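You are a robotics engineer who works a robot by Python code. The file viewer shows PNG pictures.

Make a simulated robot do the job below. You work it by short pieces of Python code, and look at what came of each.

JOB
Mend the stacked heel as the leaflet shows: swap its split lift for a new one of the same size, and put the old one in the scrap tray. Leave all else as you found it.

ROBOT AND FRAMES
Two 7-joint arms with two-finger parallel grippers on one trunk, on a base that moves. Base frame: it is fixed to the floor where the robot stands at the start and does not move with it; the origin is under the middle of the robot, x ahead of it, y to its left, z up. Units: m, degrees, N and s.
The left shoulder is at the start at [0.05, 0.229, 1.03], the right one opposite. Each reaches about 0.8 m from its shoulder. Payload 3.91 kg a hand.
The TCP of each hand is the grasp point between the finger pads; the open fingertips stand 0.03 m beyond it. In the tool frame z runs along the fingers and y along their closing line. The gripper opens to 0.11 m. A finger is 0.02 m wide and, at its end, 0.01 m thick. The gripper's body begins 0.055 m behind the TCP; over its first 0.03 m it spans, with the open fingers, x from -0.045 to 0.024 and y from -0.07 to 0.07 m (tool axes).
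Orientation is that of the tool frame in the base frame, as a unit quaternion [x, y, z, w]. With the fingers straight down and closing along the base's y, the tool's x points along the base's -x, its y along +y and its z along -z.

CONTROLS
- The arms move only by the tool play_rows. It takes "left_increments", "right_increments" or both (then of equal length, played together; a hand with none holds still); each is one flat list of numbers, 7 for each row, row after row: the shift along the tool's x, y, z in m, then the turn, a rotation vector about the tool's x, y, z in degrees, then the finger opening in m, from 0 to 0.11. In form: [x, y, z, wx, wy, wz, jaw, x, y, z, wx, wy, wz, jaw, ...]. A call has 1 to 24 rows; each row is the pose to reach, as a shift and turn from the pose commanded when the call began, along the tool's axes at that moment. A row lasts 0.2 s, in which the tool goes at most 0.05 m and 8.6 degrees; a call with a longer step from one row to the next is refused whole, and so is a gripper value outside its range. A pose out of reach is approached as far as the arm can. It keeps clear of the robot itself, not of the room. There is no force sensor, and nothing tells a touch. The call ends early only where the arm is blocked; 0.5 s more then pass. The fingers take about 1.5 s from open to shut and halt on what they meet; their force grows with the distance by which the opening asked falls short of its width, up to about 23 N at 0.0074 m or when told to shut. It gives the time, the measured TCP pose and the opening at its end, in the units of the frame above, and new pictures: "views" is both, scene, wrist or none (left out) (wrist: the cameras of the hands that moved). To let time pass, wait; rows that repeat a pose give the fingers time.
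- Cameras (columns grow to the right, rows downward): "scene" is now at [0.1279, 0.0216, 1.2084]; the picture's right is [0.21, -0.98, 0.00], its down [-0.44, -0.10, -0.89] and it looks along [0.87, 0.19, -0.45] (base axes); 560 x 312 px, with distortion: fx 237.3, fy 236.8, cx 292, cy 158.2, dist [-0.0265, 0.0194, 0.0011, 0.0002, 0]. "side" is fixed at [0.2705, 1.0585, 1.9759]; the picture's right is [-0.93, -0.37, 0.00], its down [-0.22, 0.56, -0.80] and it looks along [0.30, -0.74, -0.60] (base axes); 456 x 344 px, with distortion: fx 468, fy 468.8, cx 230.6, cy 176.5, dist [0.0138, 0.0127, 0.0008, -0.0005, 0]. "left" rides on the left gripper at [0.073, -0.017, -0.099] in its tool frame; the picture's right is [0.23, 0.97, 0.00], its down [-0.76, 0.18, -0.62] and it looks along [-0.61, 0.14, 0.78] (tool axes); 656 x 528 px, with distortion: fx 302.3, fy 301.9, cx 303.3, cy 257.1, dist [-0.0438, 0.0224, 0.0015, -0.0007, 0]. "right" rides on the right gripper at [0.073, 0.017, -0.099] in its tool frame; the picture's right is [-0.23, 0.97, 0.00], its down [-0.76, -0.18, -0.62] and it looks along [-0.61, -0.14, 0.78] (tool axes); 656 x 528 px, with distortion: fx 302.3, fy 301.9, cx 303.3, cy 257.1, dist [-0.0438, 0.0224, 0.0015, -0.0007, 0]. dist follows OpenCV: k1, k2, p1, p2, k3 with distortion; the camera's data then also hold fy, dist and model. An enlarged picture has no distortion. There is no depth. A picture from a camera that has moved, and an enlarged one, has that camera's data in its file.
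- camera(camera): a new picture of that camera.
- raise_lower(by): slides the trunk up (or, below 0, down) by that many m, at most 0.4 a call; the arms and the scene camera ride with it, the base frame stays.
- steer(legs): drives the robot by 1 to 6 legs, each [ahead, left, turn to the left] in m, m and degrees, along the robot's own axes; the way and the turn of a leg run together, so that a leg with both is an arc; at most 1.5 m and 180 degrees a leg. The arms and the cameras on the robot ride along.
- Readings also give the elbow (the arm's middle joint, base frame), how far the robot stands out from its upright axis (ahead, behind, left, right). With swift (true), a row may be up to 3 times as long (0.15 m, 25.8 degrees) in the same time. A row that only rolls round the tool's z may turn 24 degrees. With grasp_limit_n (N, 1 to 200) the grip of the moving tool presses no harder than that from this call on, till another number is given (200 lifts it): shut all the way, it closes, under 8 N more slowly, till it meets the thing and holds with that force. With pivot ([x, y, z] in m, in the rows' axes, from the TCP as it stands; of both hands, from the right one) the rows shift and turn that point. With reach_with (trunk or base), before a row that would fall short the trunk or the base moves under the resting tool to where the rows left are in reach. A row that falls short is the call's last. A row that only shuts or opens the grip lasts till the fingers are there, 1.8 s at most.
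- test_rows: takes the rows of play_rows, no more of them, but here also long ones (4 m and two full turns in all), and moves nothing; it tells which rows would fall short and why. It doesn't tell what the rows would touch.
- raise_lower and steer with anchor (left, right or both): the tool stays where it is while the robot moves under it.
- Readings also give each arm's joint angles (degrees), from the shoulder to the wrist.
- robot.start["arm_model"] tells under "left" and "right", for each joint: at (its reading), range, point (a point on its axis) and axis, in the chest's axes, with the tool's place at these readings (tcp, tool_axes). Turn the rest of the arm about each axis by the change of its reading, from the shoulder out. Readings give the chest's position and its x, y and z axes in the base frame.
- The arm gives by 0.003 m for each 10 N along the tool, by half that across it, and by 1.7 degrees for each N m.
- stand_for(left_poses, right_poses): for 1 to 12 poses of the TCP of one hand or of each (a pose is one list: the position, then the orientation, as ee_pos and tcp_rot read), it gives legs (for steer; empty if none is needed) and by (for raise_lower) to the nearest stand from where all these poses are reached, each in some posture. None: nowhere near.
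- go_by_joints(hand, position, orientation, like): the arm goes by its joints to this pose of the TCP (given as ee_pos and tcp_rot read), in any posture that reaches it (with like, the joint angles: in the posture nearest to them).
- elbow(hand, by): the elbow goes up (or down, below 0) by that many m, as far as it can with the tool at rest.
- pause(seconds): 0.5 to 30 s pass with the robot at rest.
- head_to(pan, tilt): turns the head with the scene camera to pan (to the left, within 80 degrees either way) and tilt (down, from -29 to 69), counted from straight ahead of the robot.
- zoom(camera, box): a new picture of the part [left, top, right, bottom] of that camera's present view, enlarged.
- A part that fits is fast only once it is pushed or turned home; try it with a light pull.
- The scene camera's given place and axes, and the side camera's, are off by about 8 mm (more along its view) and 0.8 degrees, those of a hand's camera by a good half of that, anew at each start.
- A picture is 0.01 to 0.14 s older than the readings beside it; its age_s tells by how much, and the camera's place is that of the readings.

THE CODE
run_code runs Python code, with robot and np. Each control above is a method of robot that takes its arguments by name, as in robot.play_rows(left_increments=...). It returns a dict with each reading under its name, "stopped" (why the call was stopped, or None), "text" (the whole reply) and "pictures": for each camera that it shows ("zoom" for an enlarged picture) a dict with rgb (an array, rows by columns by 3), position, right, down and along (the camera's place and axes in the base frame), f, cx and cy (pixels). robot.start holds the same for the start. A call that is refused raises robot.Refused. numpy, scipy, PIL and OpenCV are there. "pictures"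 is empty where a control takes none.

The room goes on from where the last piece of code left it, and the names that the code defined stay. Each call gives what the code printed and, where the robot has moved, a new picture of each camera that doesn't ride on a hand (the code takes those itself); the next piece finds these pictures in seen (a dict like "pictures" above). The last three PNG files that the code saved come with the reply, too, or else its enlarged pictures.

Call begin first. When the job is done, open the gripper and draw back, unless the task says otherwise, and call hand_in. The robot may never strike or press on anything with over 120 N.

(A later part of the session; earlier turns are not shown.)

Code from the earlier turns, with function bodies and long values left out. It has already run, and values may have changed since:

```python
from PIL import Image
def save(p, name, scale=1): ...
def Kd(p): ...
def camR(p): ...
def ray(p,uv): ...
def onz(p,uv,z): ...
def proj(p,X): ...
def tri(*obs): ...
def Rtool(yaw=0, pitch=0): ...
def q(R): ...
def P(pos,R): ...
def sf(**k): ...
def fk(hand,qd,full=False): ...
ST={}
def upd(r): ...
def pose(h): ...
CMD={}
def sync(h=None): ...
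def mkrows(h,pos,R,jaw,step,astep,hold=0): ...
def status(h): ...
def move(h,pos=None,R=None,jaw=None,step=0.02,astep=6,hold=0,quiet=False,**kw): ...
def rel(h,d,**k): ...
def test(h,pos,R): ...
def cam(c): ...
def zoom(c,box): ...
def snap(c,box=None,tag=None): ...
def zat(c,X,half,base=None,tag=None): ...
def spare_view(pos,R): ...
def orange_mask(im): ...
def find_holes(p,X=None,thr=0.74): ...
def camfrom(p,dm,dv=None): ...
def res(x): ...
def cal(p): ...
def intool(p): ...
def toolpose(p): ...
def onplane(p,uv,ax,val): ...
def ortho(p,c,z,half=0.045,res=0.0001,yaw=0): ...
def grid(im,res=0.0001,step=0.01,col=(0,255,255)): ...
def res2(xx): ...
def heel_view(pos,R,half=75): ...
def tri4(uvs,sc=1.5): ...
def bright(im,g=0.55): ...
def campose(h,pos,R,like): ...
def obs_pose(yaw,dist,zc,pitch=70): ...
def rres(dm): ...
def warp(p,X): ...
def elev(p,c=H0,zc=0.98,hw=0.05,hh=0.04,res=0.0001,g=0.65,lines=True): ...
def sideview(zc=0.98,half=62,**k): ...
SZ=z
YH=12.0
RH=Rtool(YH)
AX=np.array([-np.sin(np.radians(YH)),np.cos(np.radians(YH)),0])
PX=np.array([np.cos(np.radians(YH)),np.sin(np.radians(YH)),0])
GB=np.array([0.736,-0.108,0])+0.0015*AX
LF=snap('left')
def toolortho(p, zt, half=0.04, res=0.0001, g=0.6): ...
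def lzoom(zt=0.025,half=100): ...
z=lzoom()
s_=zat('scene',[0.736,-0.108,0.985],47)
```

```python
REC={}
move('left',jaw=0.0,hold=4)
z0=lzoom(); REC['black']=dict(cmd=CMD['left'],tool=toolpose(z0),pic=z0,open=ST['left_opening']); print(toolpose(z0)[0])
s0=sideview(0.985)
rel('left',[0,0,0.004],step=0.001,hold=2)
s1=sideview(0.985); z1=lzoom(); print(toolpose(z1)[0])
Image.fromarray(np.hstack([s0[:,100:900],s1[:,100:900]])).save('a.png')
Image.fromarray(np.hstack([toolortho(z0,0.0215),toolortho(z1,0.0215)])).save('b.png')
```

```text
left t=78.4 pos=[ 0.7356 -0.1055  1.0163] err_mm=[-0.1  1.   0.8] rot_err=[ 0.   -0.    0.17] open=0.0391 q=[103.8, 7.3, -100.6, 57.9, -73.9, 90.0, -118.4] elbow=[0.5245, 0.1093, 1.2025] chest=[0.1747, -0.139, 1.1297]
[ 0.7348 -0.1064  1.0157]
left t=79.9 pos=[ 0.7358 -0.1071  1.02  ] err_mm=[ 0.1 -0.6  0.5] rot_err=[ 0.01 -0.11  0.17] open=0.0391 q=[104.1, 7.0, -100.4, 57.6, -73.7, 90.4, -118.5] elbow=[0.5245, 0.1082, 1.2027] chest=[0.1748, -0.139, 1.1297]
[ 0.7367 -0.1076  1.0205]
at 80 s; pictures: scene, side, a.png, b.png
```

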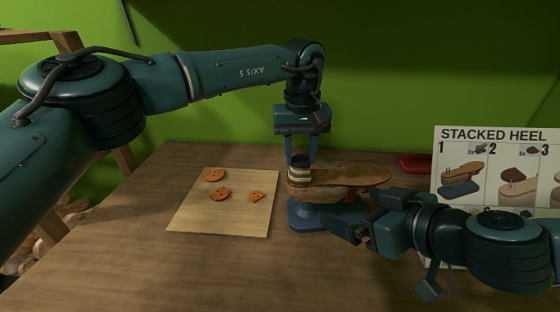

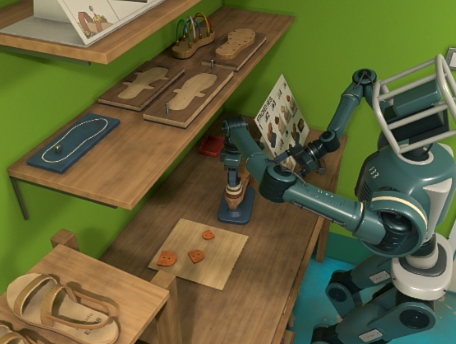

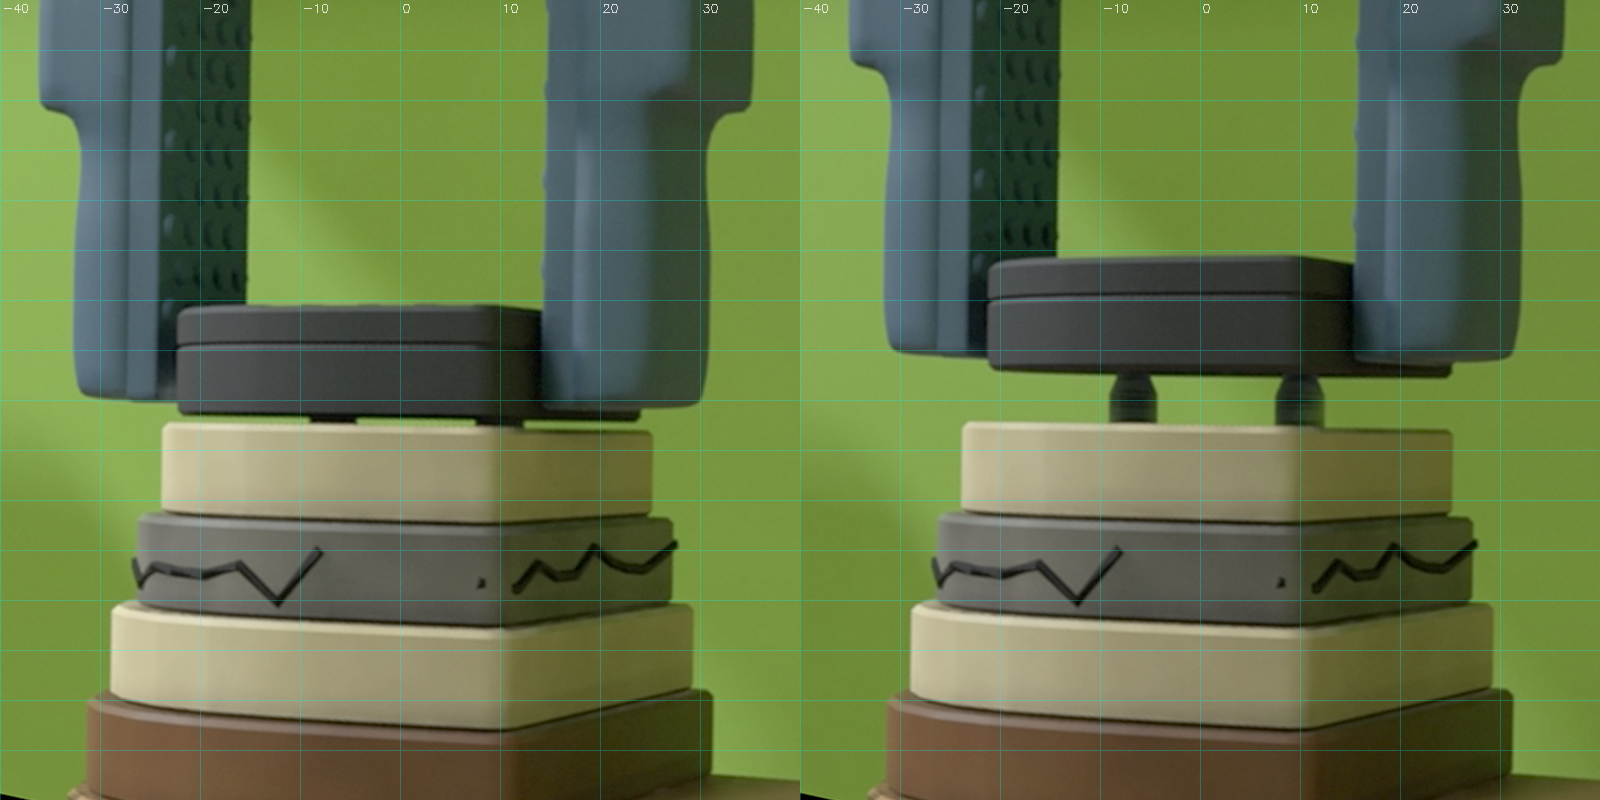

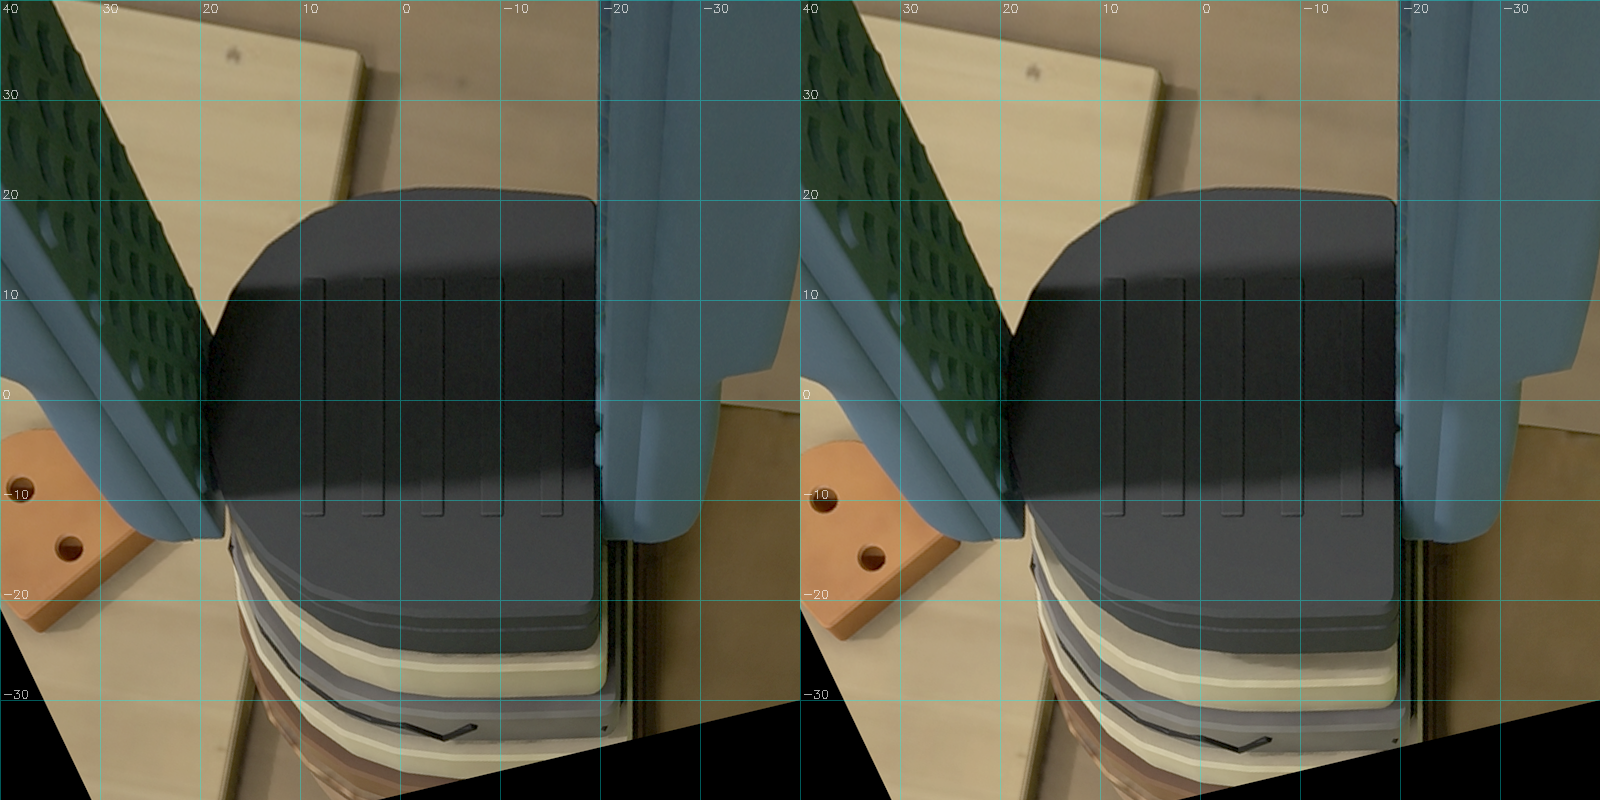

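```python
rel('left',[0,0,0.022],step=0.005,hold=1)
Image.fromarray(sideview(0.99)).save('a.png')
SPOT={'black':np.array([0.69,0.035,0]),'cream':np.array([0.69,0.11,0]),'grey':np.array([0.69,0.18,0])}
move('left',SPOT['black']+[0,0.01,1.04],RH,step=0.025,quiet=True)
move('left',SPOT['black']+[0,0,0.88],RH,step=0.025,quiet=True)
move('left',SPOT['black']+[0,0,0.864],RH,step=0.005,hold=2)
z=lzoom(); print(toolpose(z)[0]); Image.fromarray(toolortho(z,0.0215)).save('b.png')
s_=zat('scene',SPOT['black']+[0,0,0.84],47); save(s_,'c.png',2)
```

```text
left t=81.3 pos=[ 0.7365 -0.1069  1.0417] err_mm=[ 0.8 -0.4  0.2] rot_err=[ 0.   -0.    0.17] open=0.0391 q=[105.8, 6.5, -99.4, 56.0, -72.9, 92.7, -119.2] elbow=[0.5254, 0.1047, 1.2103] chest=[0.1747, -0.139, 1.1297]
left t=86.4 pos=[0.6904 0.0357 0.8639] err_mm=[ 0.4  0.7 -0.1] rot_err=[ 0.01 -0.11  0.17] open=0.0391 q=[94.6, 33.5, -110.0, 85.6, -84.8, 73.0, -117.2] elbow=[0.4934, 0.2473, 1.1435] chest=[0.1732, -0.1388, 1.127]
[0.69   0.0357 0.8651]
at 86 s; pictures: scene, side, a.png, b.png, c.png
```

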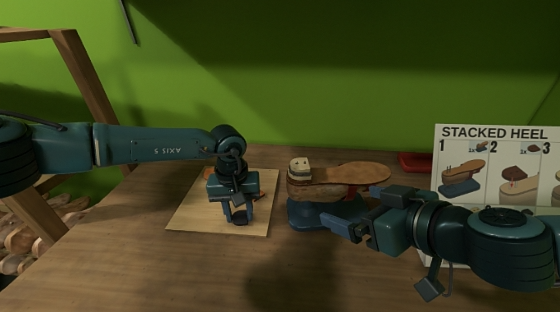

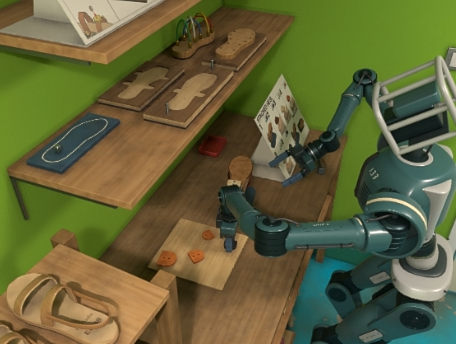

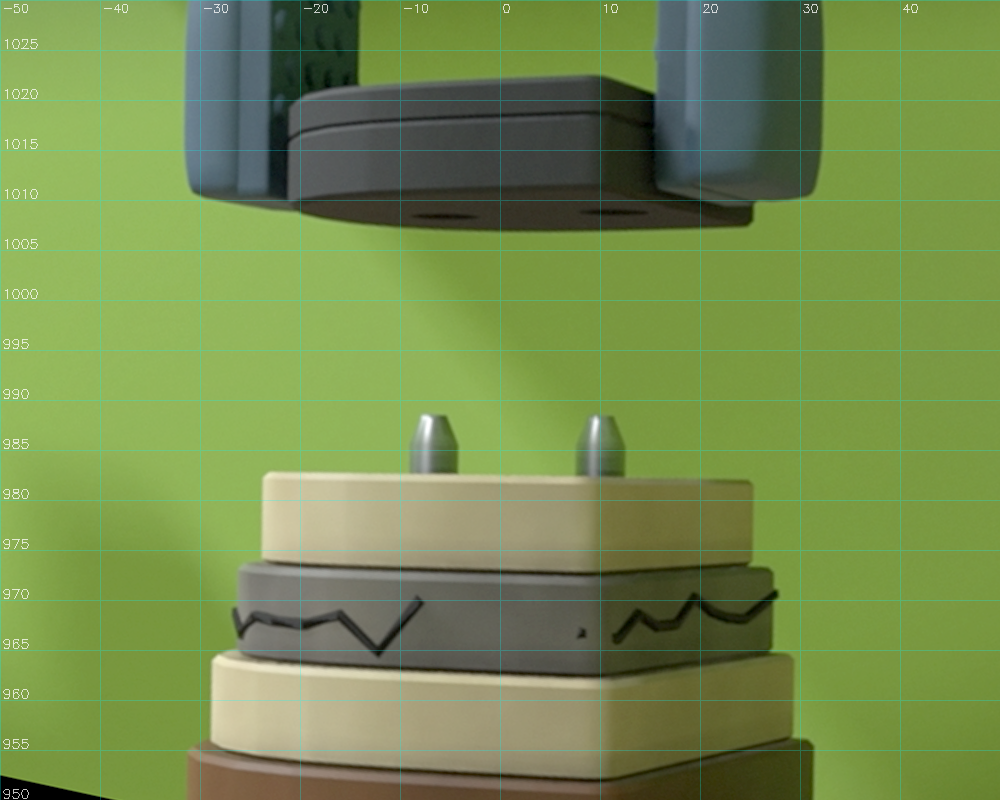

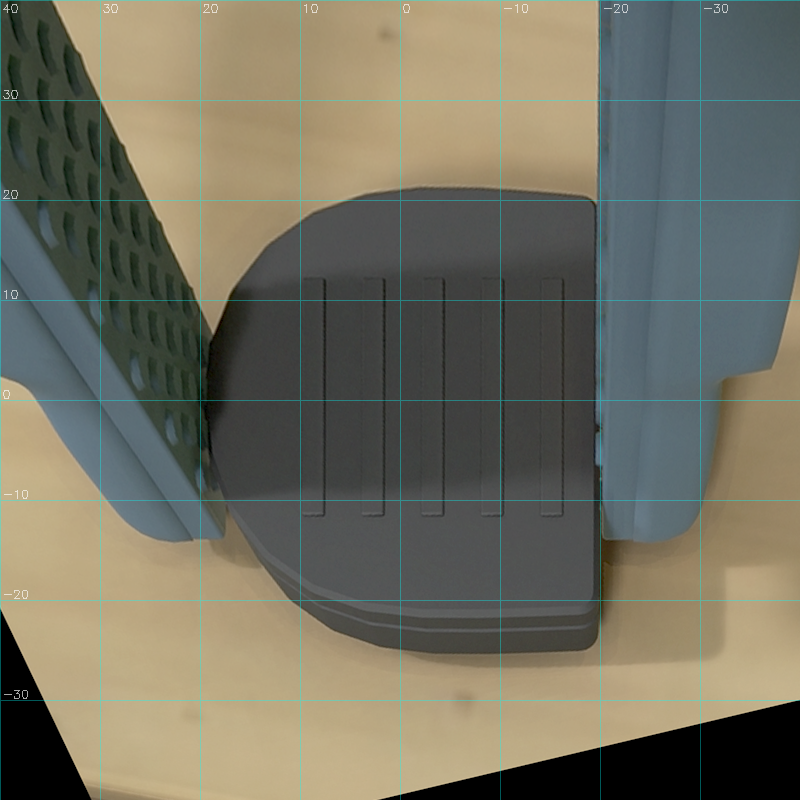

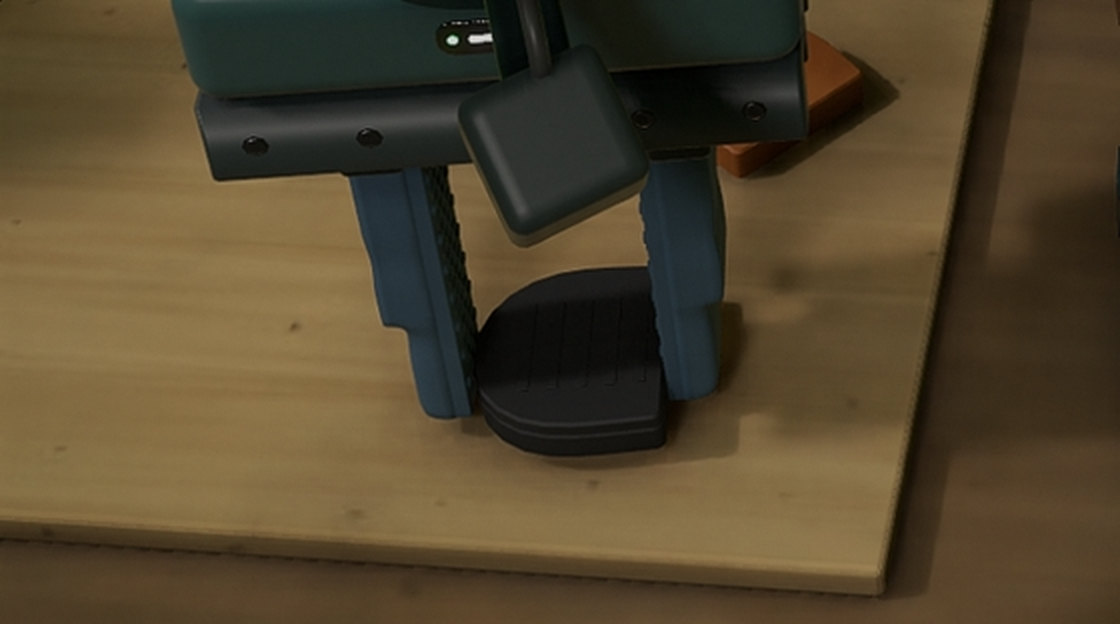

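```python
move('left',SPOT['black']+[0,0,0.859],RH,step=0.0015,hold=2)
z=lzoom(); print(toolpose(z)[0]); o1=toolortho(z,0.0215)
move('left',jaw=0.058,hold=3)
z=lzoom(); print(toolpose(z)[0]); o2=toolortho(z,0.0215); REC['black']['put']=CMD['left']; REC['black']['putpic']=z
Image.fromarray(np.hstack([o1,o2])).save('a.png')
rel('left',[0,0,0.03],step=0.01,quiet=True)
move('left',SPOT['black']+[0,0.01,1.04],RH,step=0.03,quiet=True)
GC=GB+0.0002*AX
move('left',GC+[0,0,1.04],RH,step=0.025,quiet=True)
move('left',GC+[0,0,1.025],RH,step=0.008,hold=2)
z=lzoom(0.04); PV1=z; print(toolpose(z)[0]); Image.fromarray(toolortho(z,toolpose(z)[0][2]-0.9823)).save('b.png')
```

```text
left t=87.7 pos=[0.6898 0.0344 0.8607] err_mm=[-0.2 -0.6  1.7] rot_err=[ 0.01 -0.11  0.17] open=0.0391 q=[94.1, 33.3, -110.1, 85.3, -85.0, 72.6, -117.1] elbow=[0.4931, 0.2426, 1.1392] chest=[0.1731, -0.1388, 1.127]
[0.6891 0.0345 0.8609]
left t=89.1 pos=[0.6901 0.0343 0.8587] err_mm=[ 0.1 -0.7 -0.3] rot_err=[ 0.01 -0.11  0.17] open=0.0584 q=[94.0, 33.2, -110.2, 85.3, -85.1, 72.5, -117.1] elbow=[0.4929, 0.2432, 1.1361] chest=[0.1732, -0.1388, 1.127]
[0.6901 0.0343 0.8586]
left t=94.5 pos=[ 0.736  -0.1056  1.0247] err_mm=[ 0.4  0.7 -0.3] rot_err=[ 0.01 -0.11  0.17] open=0.0584 q=[104.5, 7.2, -100.2, 57.5, -73.5, 91.0, -118.6] elbow=[0.526, 0.1082, 1.2044] chest=[0.1741, -0.1384, 1.1303]
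[ 0.7353 -0.1053  1.0254]
at 95 s; pictures: scene, side, a.png, b.png
```

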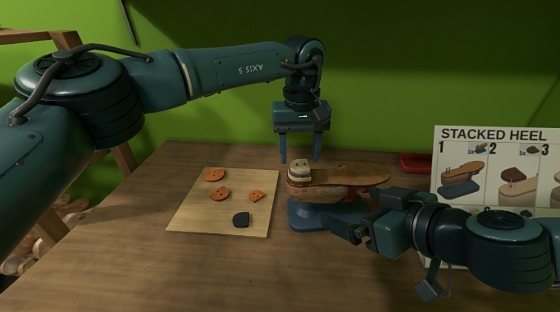

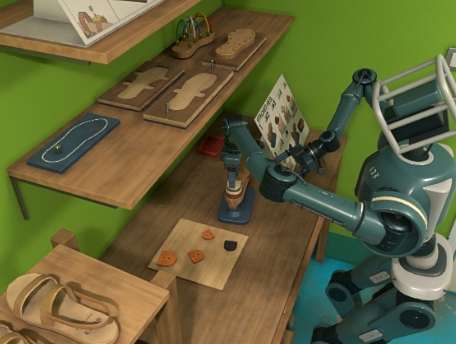

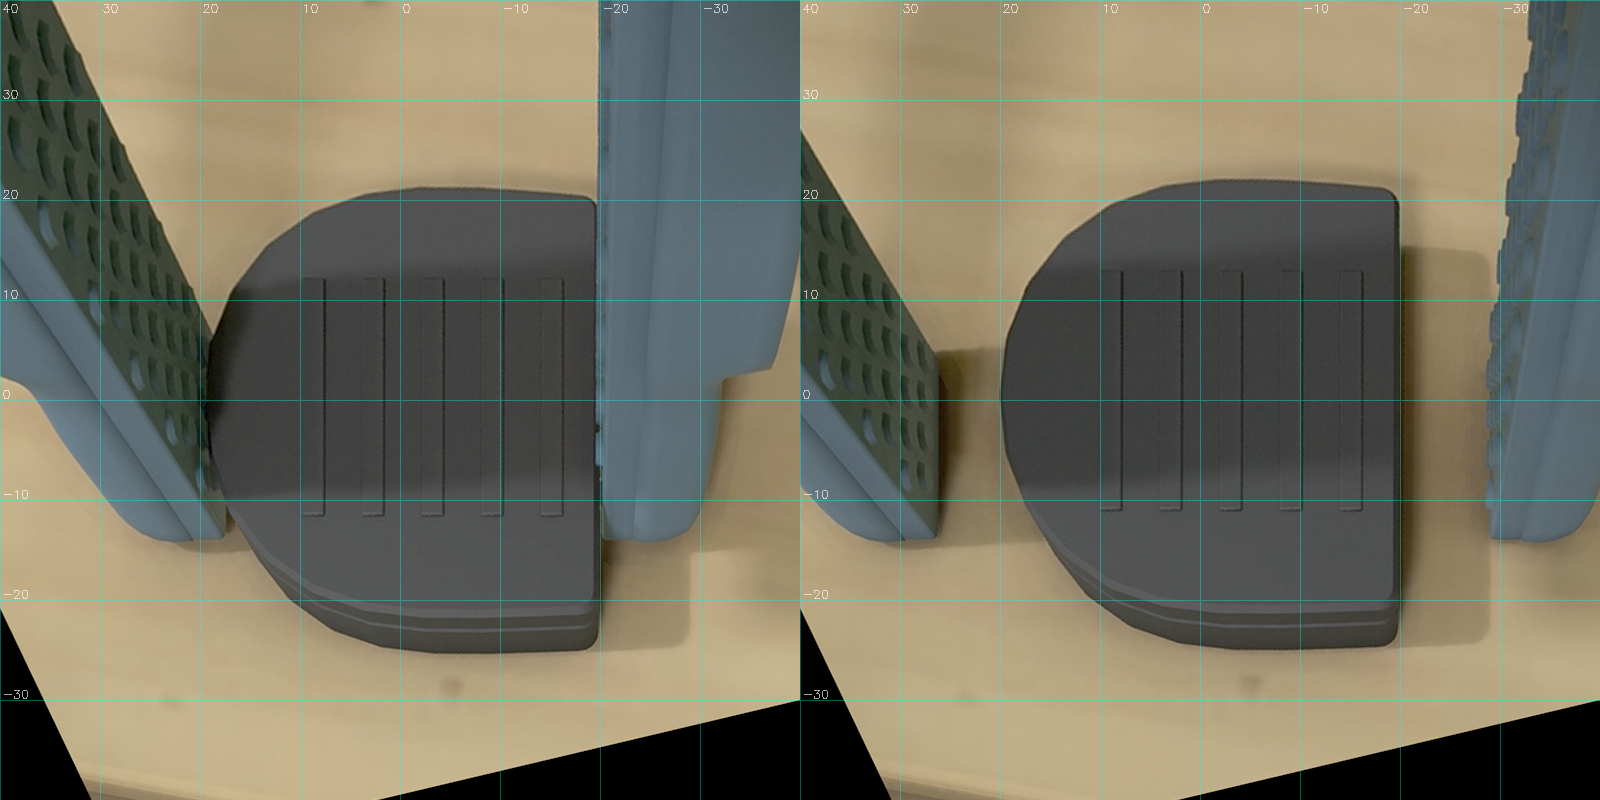

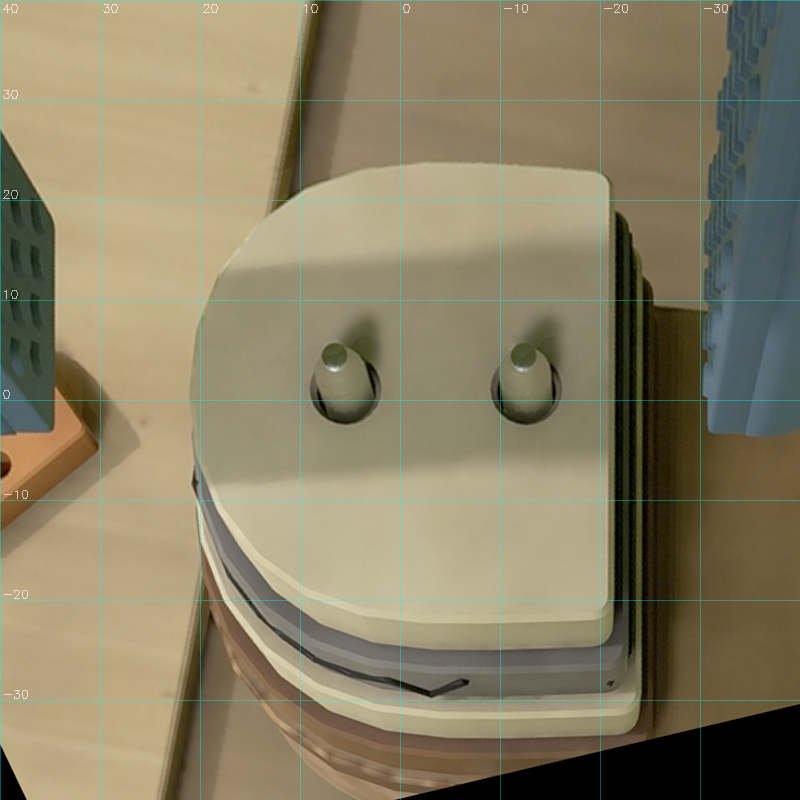

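```python
GC=GB+0.0003*AX+0.0005*PX
move('left',GC+[0,0,1.0062],RH,step=0.005,hold=2)
move('left',jaw=0.049,hold=2)
s0=sideview(0.98); z=lzoom(); print(toolpose(z)[0])
Image.fromarray(np.hstack([s0,toolortho(z,0.0235)])).save('a.png')
```

```text
left t=95.8 pos=[ 0.7359 -0.106   1.0064] err_mm=[-0.2  0.1  0.2] rot_err=[ 0.01 -0.11  0.17] open=0.0584 q=[103.2, 7.4, -102.0, 58.4, -73.6, 88.3, -118.4] elbow=[0.5244, 0.1113, 1.201] chest=[0.1741, -0.1398, 1.1326]
left t=96.8 pos=[ 0.736  -0.1059  1.0064] err_mm=[-0.1  0.2  0.2] rot_err=[ 0.01 -0.11  0.17] open=0.0493 q=[103.2, 7.4, -102.0, 58.4, -73.6, 88.3, -118.4] elbow=[0.5282, 0.1085, 1.1977] chest=[0.1741, -0.1398, 1.1326]
[ 0.7366 -0.1057  1.006 ]
at 97 s; pictures: scene, side, a.png
```

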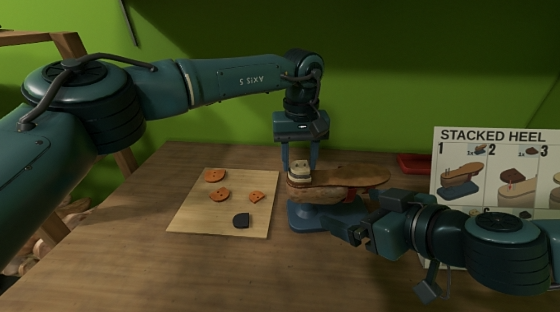

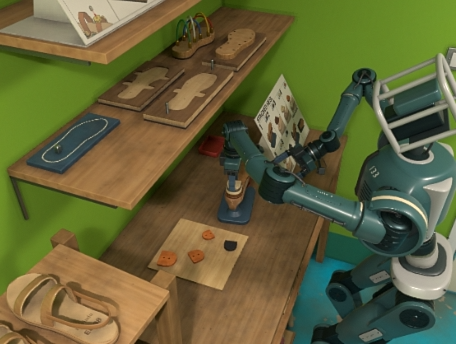

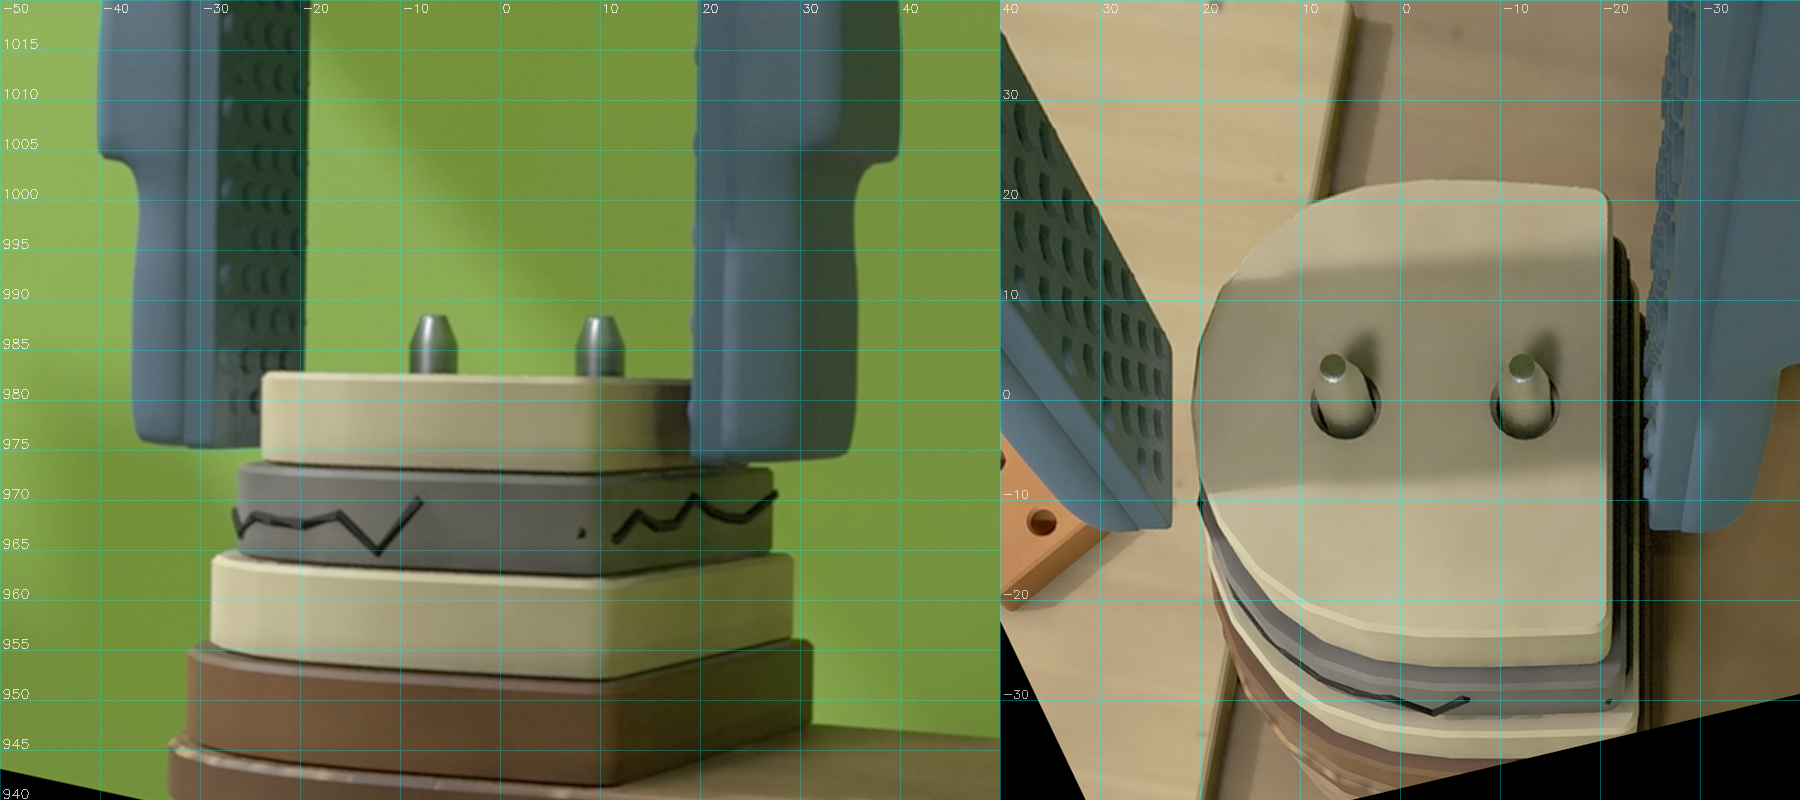

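```python
move('left',jaw=0.0,hold=4)
z0=lzoom(); REC['cream']=dict(cmd=CMD['left'],tool=toolpose(z0),pic=z0,open=ST['left_opening']); print(toolpose(z0)[0])
rel('left',[0,0,0.006],step=0.001,hold=2)
s1=sideview(0.98); z1=lzoom(); print(toolpose(z1)[0])
Image.fromarray(np.hstack([s1,toolortho(z1,0.0235)])).save('a.png')
```

```text
left t=98.2 pos=[ 0.736  -0.1059  1.0064] err_mm=[-0.1  0.2  0.2] rot_err=[ 0.01 -0.11  0.17] open=0.0415 q=[103.2, 7.4, -102.0, 58.4, -73.6, 88.3, -118.4] elbow=[0.5282, 0.1085, 1.1977] chest=[0.1741, -0.1398, 1.1326]
[ 0.7367 -0.1057  1.006 ]
left t=99.9 pos=[ 0.7366 -0.1062  1.0129] err_mm=[ 0.5 -0.1  0.7] rot_err=[ 0.01 -0.11  0.17] open=0.0415 q=[103.7, 7.3, -101.7, 58.2, -73.4, 89.0, -118.4] elbow=[0.5283, 0.1073, 1.2033] chest=[0.1741, -0.1398, 1.1326]
[ 0.737  -0.1062  1.0122]
at 100 s; pictures: scene, side, a.png
```

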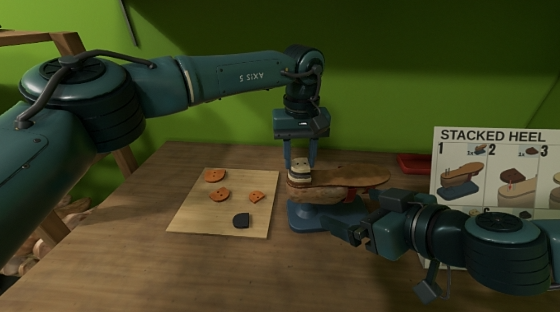

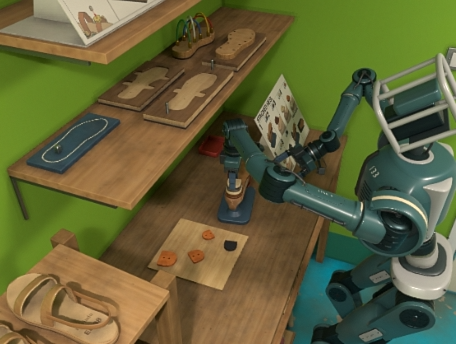

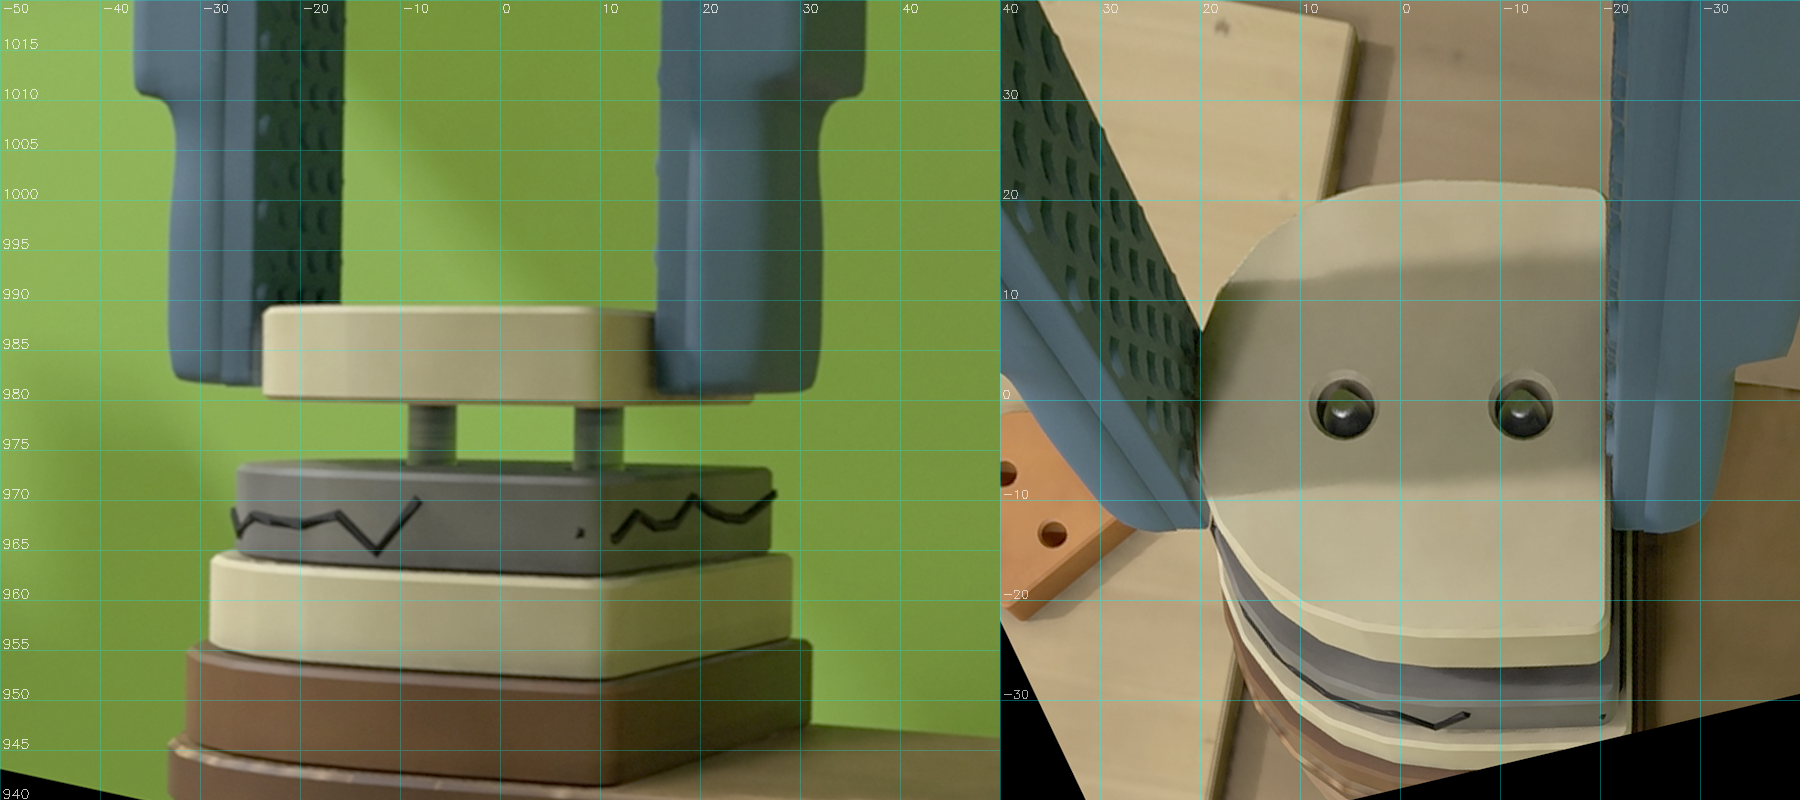

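```python
rel('left',[0,0,0.012],step=0.0015,quiet=True)
rel('left',[0,0,0.015],step=0.006,quiet=True)
def putdown(name,zc,jaw):
    move('left',SPOT[name]+[0,0.0,1.035],RH,step=0.025,quiet=True)
    move('left',SPOT[name]+[0,0,0.875],RH,step=0.025,quiet=True)
    move('left',SPOT[name]+[0,0,zc+0.004],RH,step=0.005,quiet=True)
    move('left',SPOT[name]+[0,0,zc],RH,step=0.0015,hold=2)
    z=lzoom(); print(toolpose(z)[0]); o1=toolortho(z,0.0235)
    move('left',jaw=jaw,hold=3)
    z=lzoom(); print(toolpose(z)[0]); o2=toolortho(z,0.0235); REC[name]['put']=CMD['left']; REC[name]['putpic']=z
    Image.fromarray(np.hstack([o1,o2])).save('a.png')
    rel('left',[0,0,0.03],step=0.01,quiet=True)
putdown('cream',0.8593,0.060)
move('left',SPOT['cream']+[0,0,1.035],RH,step=0.03,quiet=True)
GG=GB+0.0006*AX+0.0002*PX
move('left',GG+[0,0,1.035],RH,step=0.025,quiet=True)
move('left',GG+[0,0,1.02],RH,step=0.008,hold=2)
z=lzoom(0.04); PV2=z; print(toolpose(z)[0]); Image.fromarray(toolortho(z,toolpose(z)[0][2]-0.9733)).save('b.png')
```

```text
left t=108.9 pos=[0.6906 0.1097 0.861 ] err_mm=[ 0.6 -0.3  1.7] rot_err=[ 0.   -0.    0.06] open=0.0415 q=[94.2, 42.9, -110.7, 86.1, -85.7, 72.5, -125.7] elbow=[0.4672, 0.2871, 1.141] chest=[0.1737, -0.1385, 1.1292]
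[0.6917 0.1091 0.8599]
left t=110.3 pos=[0.6906 0.1097 0.861 ] err_mm=[ 0.6 -0.3  1.7] rot_err=[ 0.   -0.    0.06] open=0.0605 q=[94.2, 42.9, -110.7, 86.2, -85.7, 72.5, -125.7] elbow=[0.4672, 0.2871, 1.141] chest=[0.1737, -0.1385, 1.1292]
[0.6917 0.1091 0.8599]
left t=115.8 pos=[ 0.7363 -0.1079  1.0205] err_mm=[ 0.5 -2.   0.5] rot_err=[ 0.   -0.    0.06] open=0.0605 q=[104.7, 6.9, -101.5, 57.3, -72.7, 89.9, -118.8] elbow=[0.5246, 0.1043, 1.2063] chest=[0.1741, -0.1385, 1.1301]
[ 0.7374 -0.108   1.0196]
at 116 s; pictures: scene, side, a.png, b.png
```

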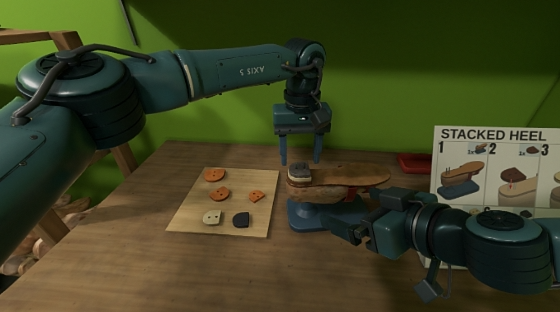

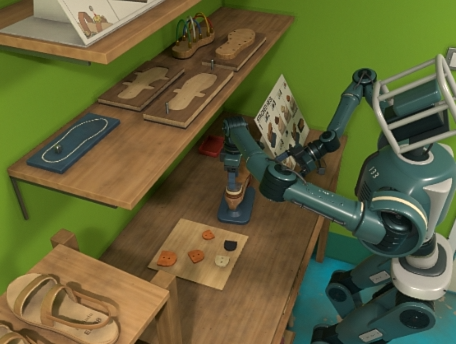

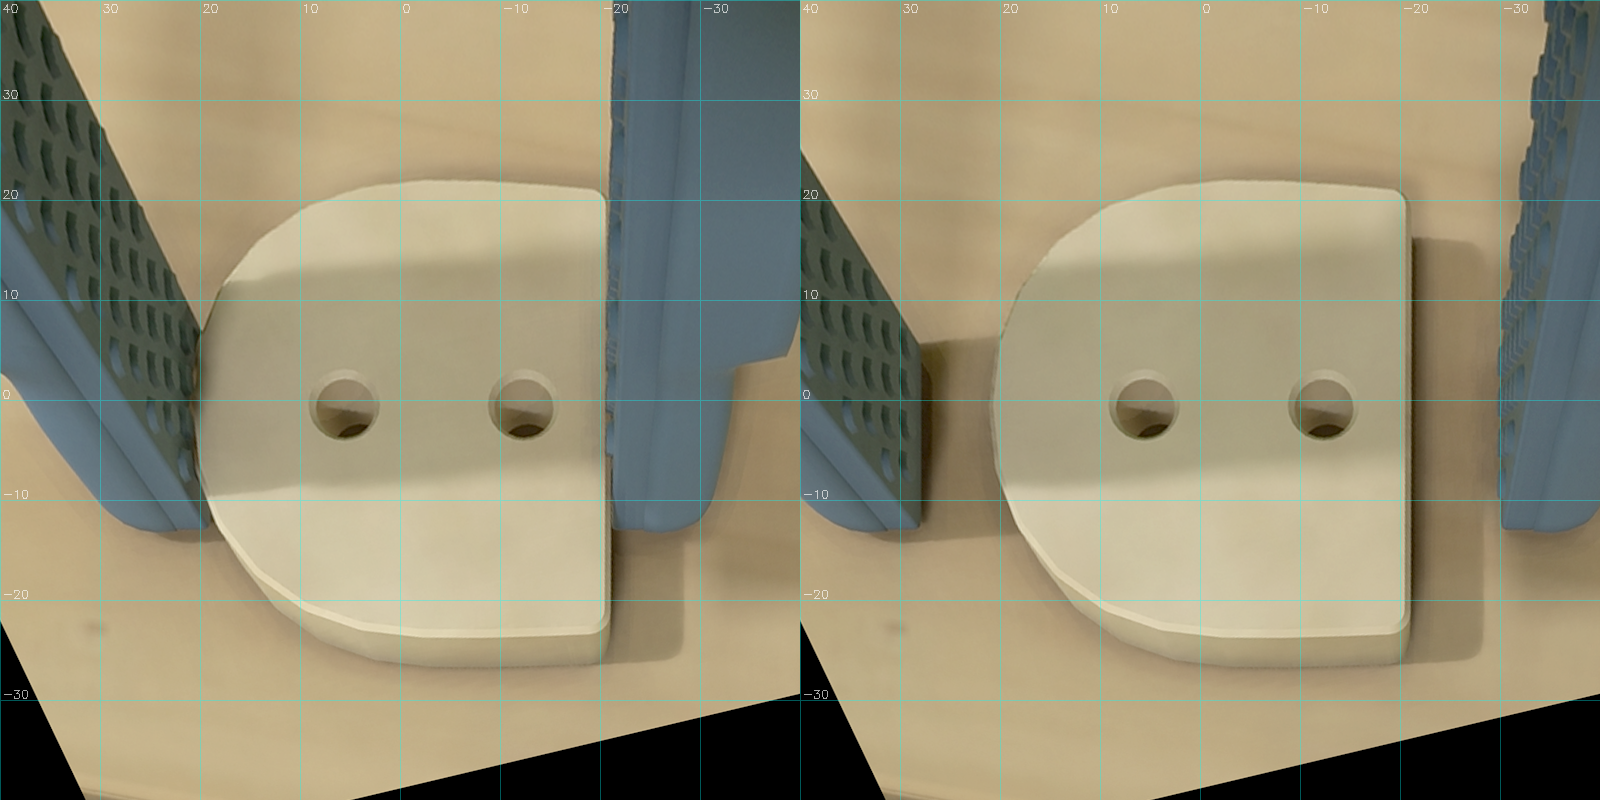

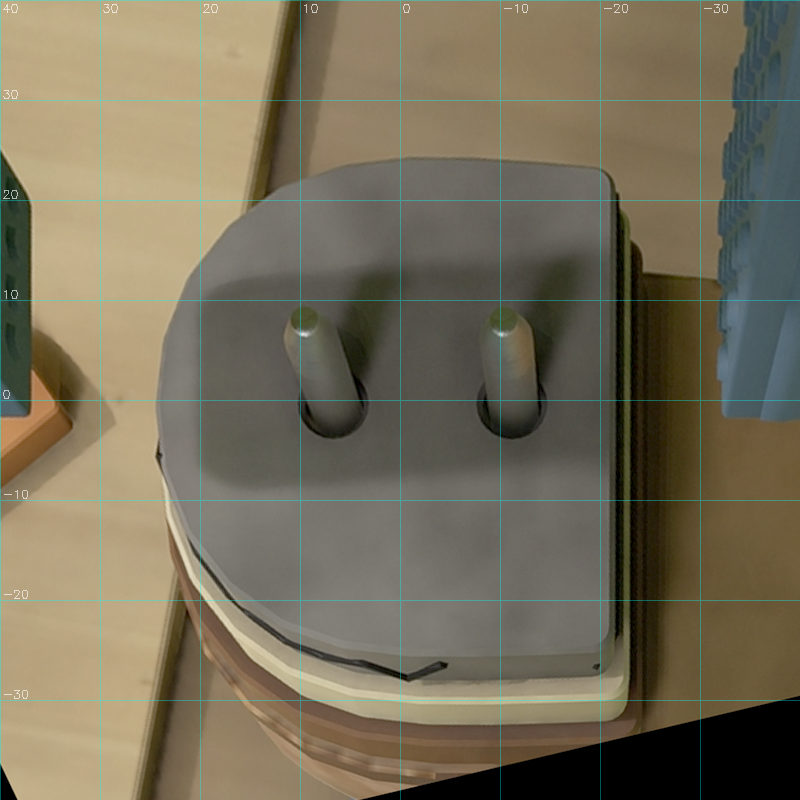

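```python
move('left',GG+[0,0,0.9973],RH,step=0.005,hold=2)
move('left',jaw=0.054,hold=2)
s0=sideview(0.975); z=lzoom(); print(toolpose(z)[0])
Image.fromarray(np.hstack([s0,toolortho(z,0.0235)])).save('a.png')
```

```text
left t=117.3 pos=[ 0.7358 -0.1067  0.9976] err_mm=[ 0.  -0.8  0.3] rot_err=[ 0.   -0.    0.06] open=0.0605 q=[102.6, 7.4, -102.3, 59.0, -73.9, 87.7, -118.0] elbow=[0.5283, 0.1106, 1.1938] chest=[0.1741, -0.1385, 1.1301]
left t=118.3 pos=[ 0.7358 -0.1067  0.9976] err_mm=[ 0.  -0.8  0.3] rot_err=[ 0.   -0.    0.06] open=0.0542 q=[102.7, 7.4, -102.3, 59.0, -73.9, 87.7, -118.0] elbow=[0.5283, 0.1106, 1.1938] chest=[0.1741, -0.1385, 1.1301]
[ 0.7354 -0.1061  0.9971]
at 118 s; pictures: scene, side, a.png
```

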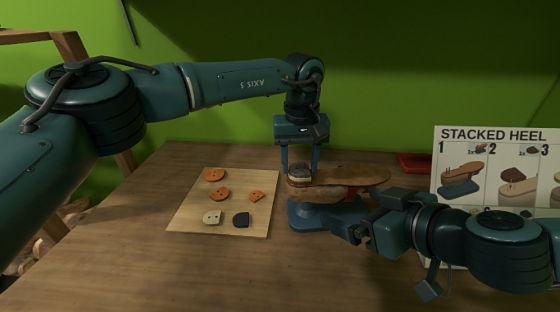

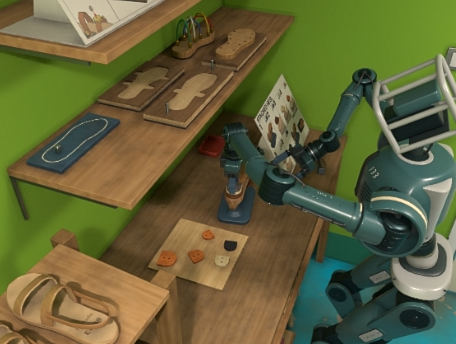

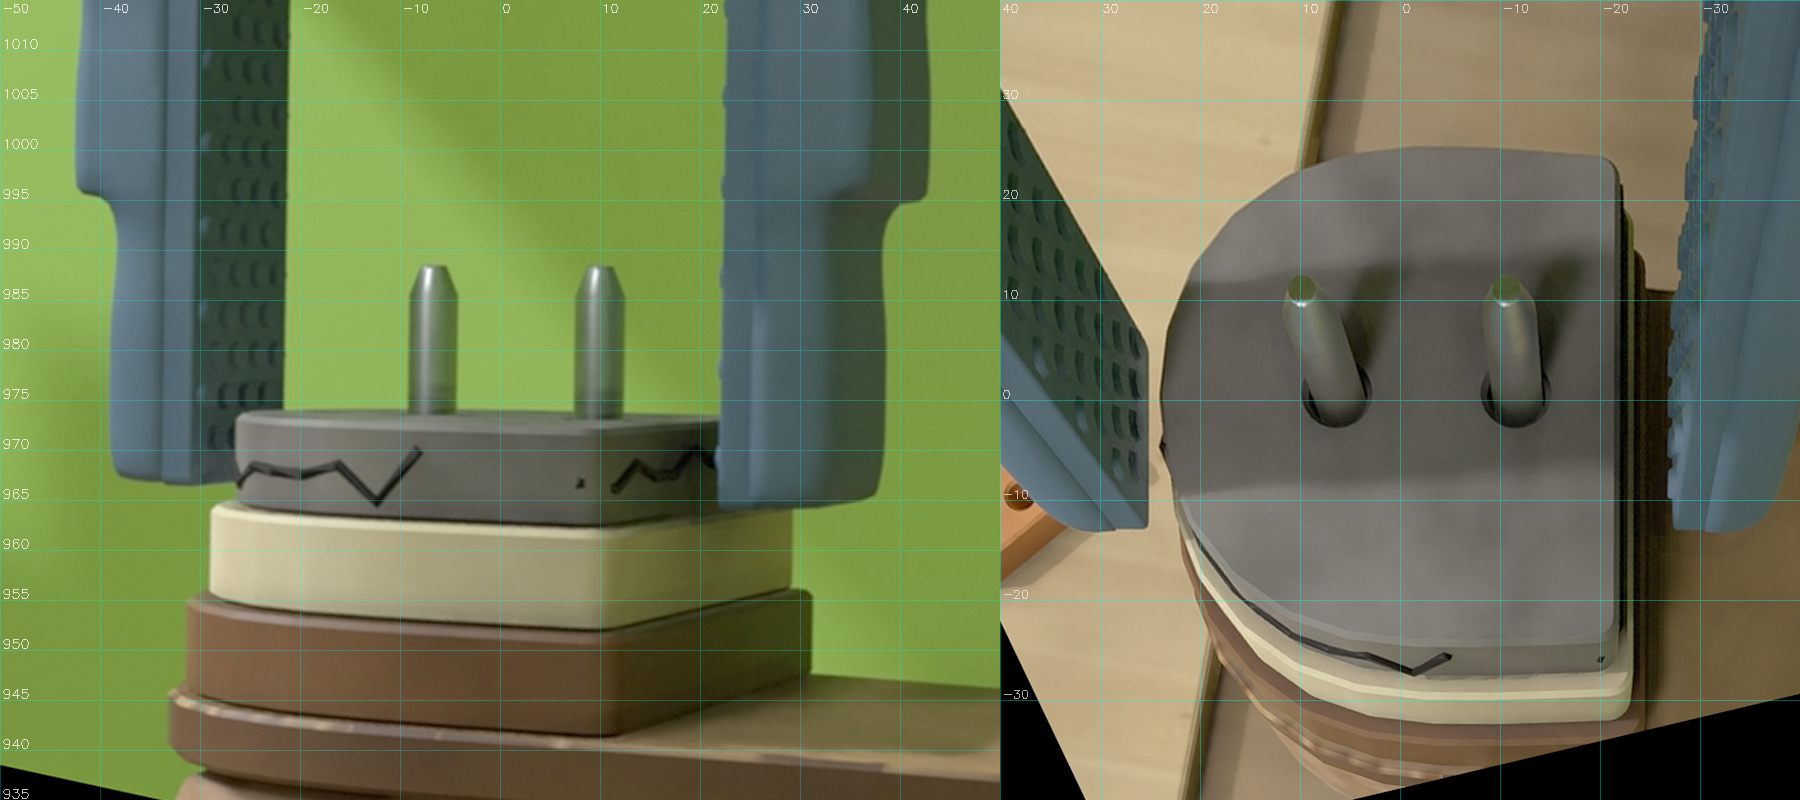

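```python
rel('left',0.0009*AX+0.0002*PX,hold=2)
z=lzoom(); print(toolpose(z)[0]); oa=toolortho(z,0.0235)
move('left',jaw=0.0,hold=4)
z0=lzoom(); REC['grey']=dict(cmd=CMD['left'],tool=toolpose(z0),pic=z0,open=ST['left_opening']); print(toolpose(z0)[0])
Image.fromarray(np.hstack([oa,toolortho(z0,0.0235)])).save('b.png')
rel('left',[0,0,0.008],step=0.001,hold=2)
s1=sideview(0.975); z1=lzoom(); print(toolpose(z1)[0])
Image.fromarray(np.hstack([s1,toolortho(z1,0.0235)])).save('a.png')
```

```text
left t=119.0 pos=[ 0.7372 -0.1056  0.997 ] err_mm=[ 1.4 -0.6 -0.3] rot_err=[ 0.   -0.    0.06] open=0.0542 q=[102.6, 7.5, -102.3, 58.8, -74.0, 87.7, -118.2] elbow=[0.5283, 0.1106, 1.1938] chest=[0.1741, -0.1385, 1.1301]
[ 0.7365 -0.1073  0.9951]
left t=120.6 pos=[ 0.7372 -0.1055  0.997 ] err_mm=[ 1.4 -0.5 -0.3] rot_err=[ 0.   -0.    0.06] open=0.0453 q=[102.6, 7.5, -102.3, 58.8, -74.0, 87.7, -118.2] elbow=[0.5283, 0.1106, 1.1938] chest=[0.1741, -0.1385, 1.1301]
[ 0.7365 -0.1072  0.9951]
left t=122.7 pos=[ 0.736  -0.1044  1.0057] err_mm=[0.2 0.6 0.4] rot_err=[ 0.   -0.    0.06] open=0.0453 q=[103.3, 7.6, -101.9, 58.6, -73.6, 88.5, -118.3] elbow=[0.5297, 0.1094, 1.199] chest=[0.1741, -0.1385, 1.1301]
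[ 0.7364 -0.1056  1.0049]
at 123 s; pictures: scene, side, b.png, a.png
```

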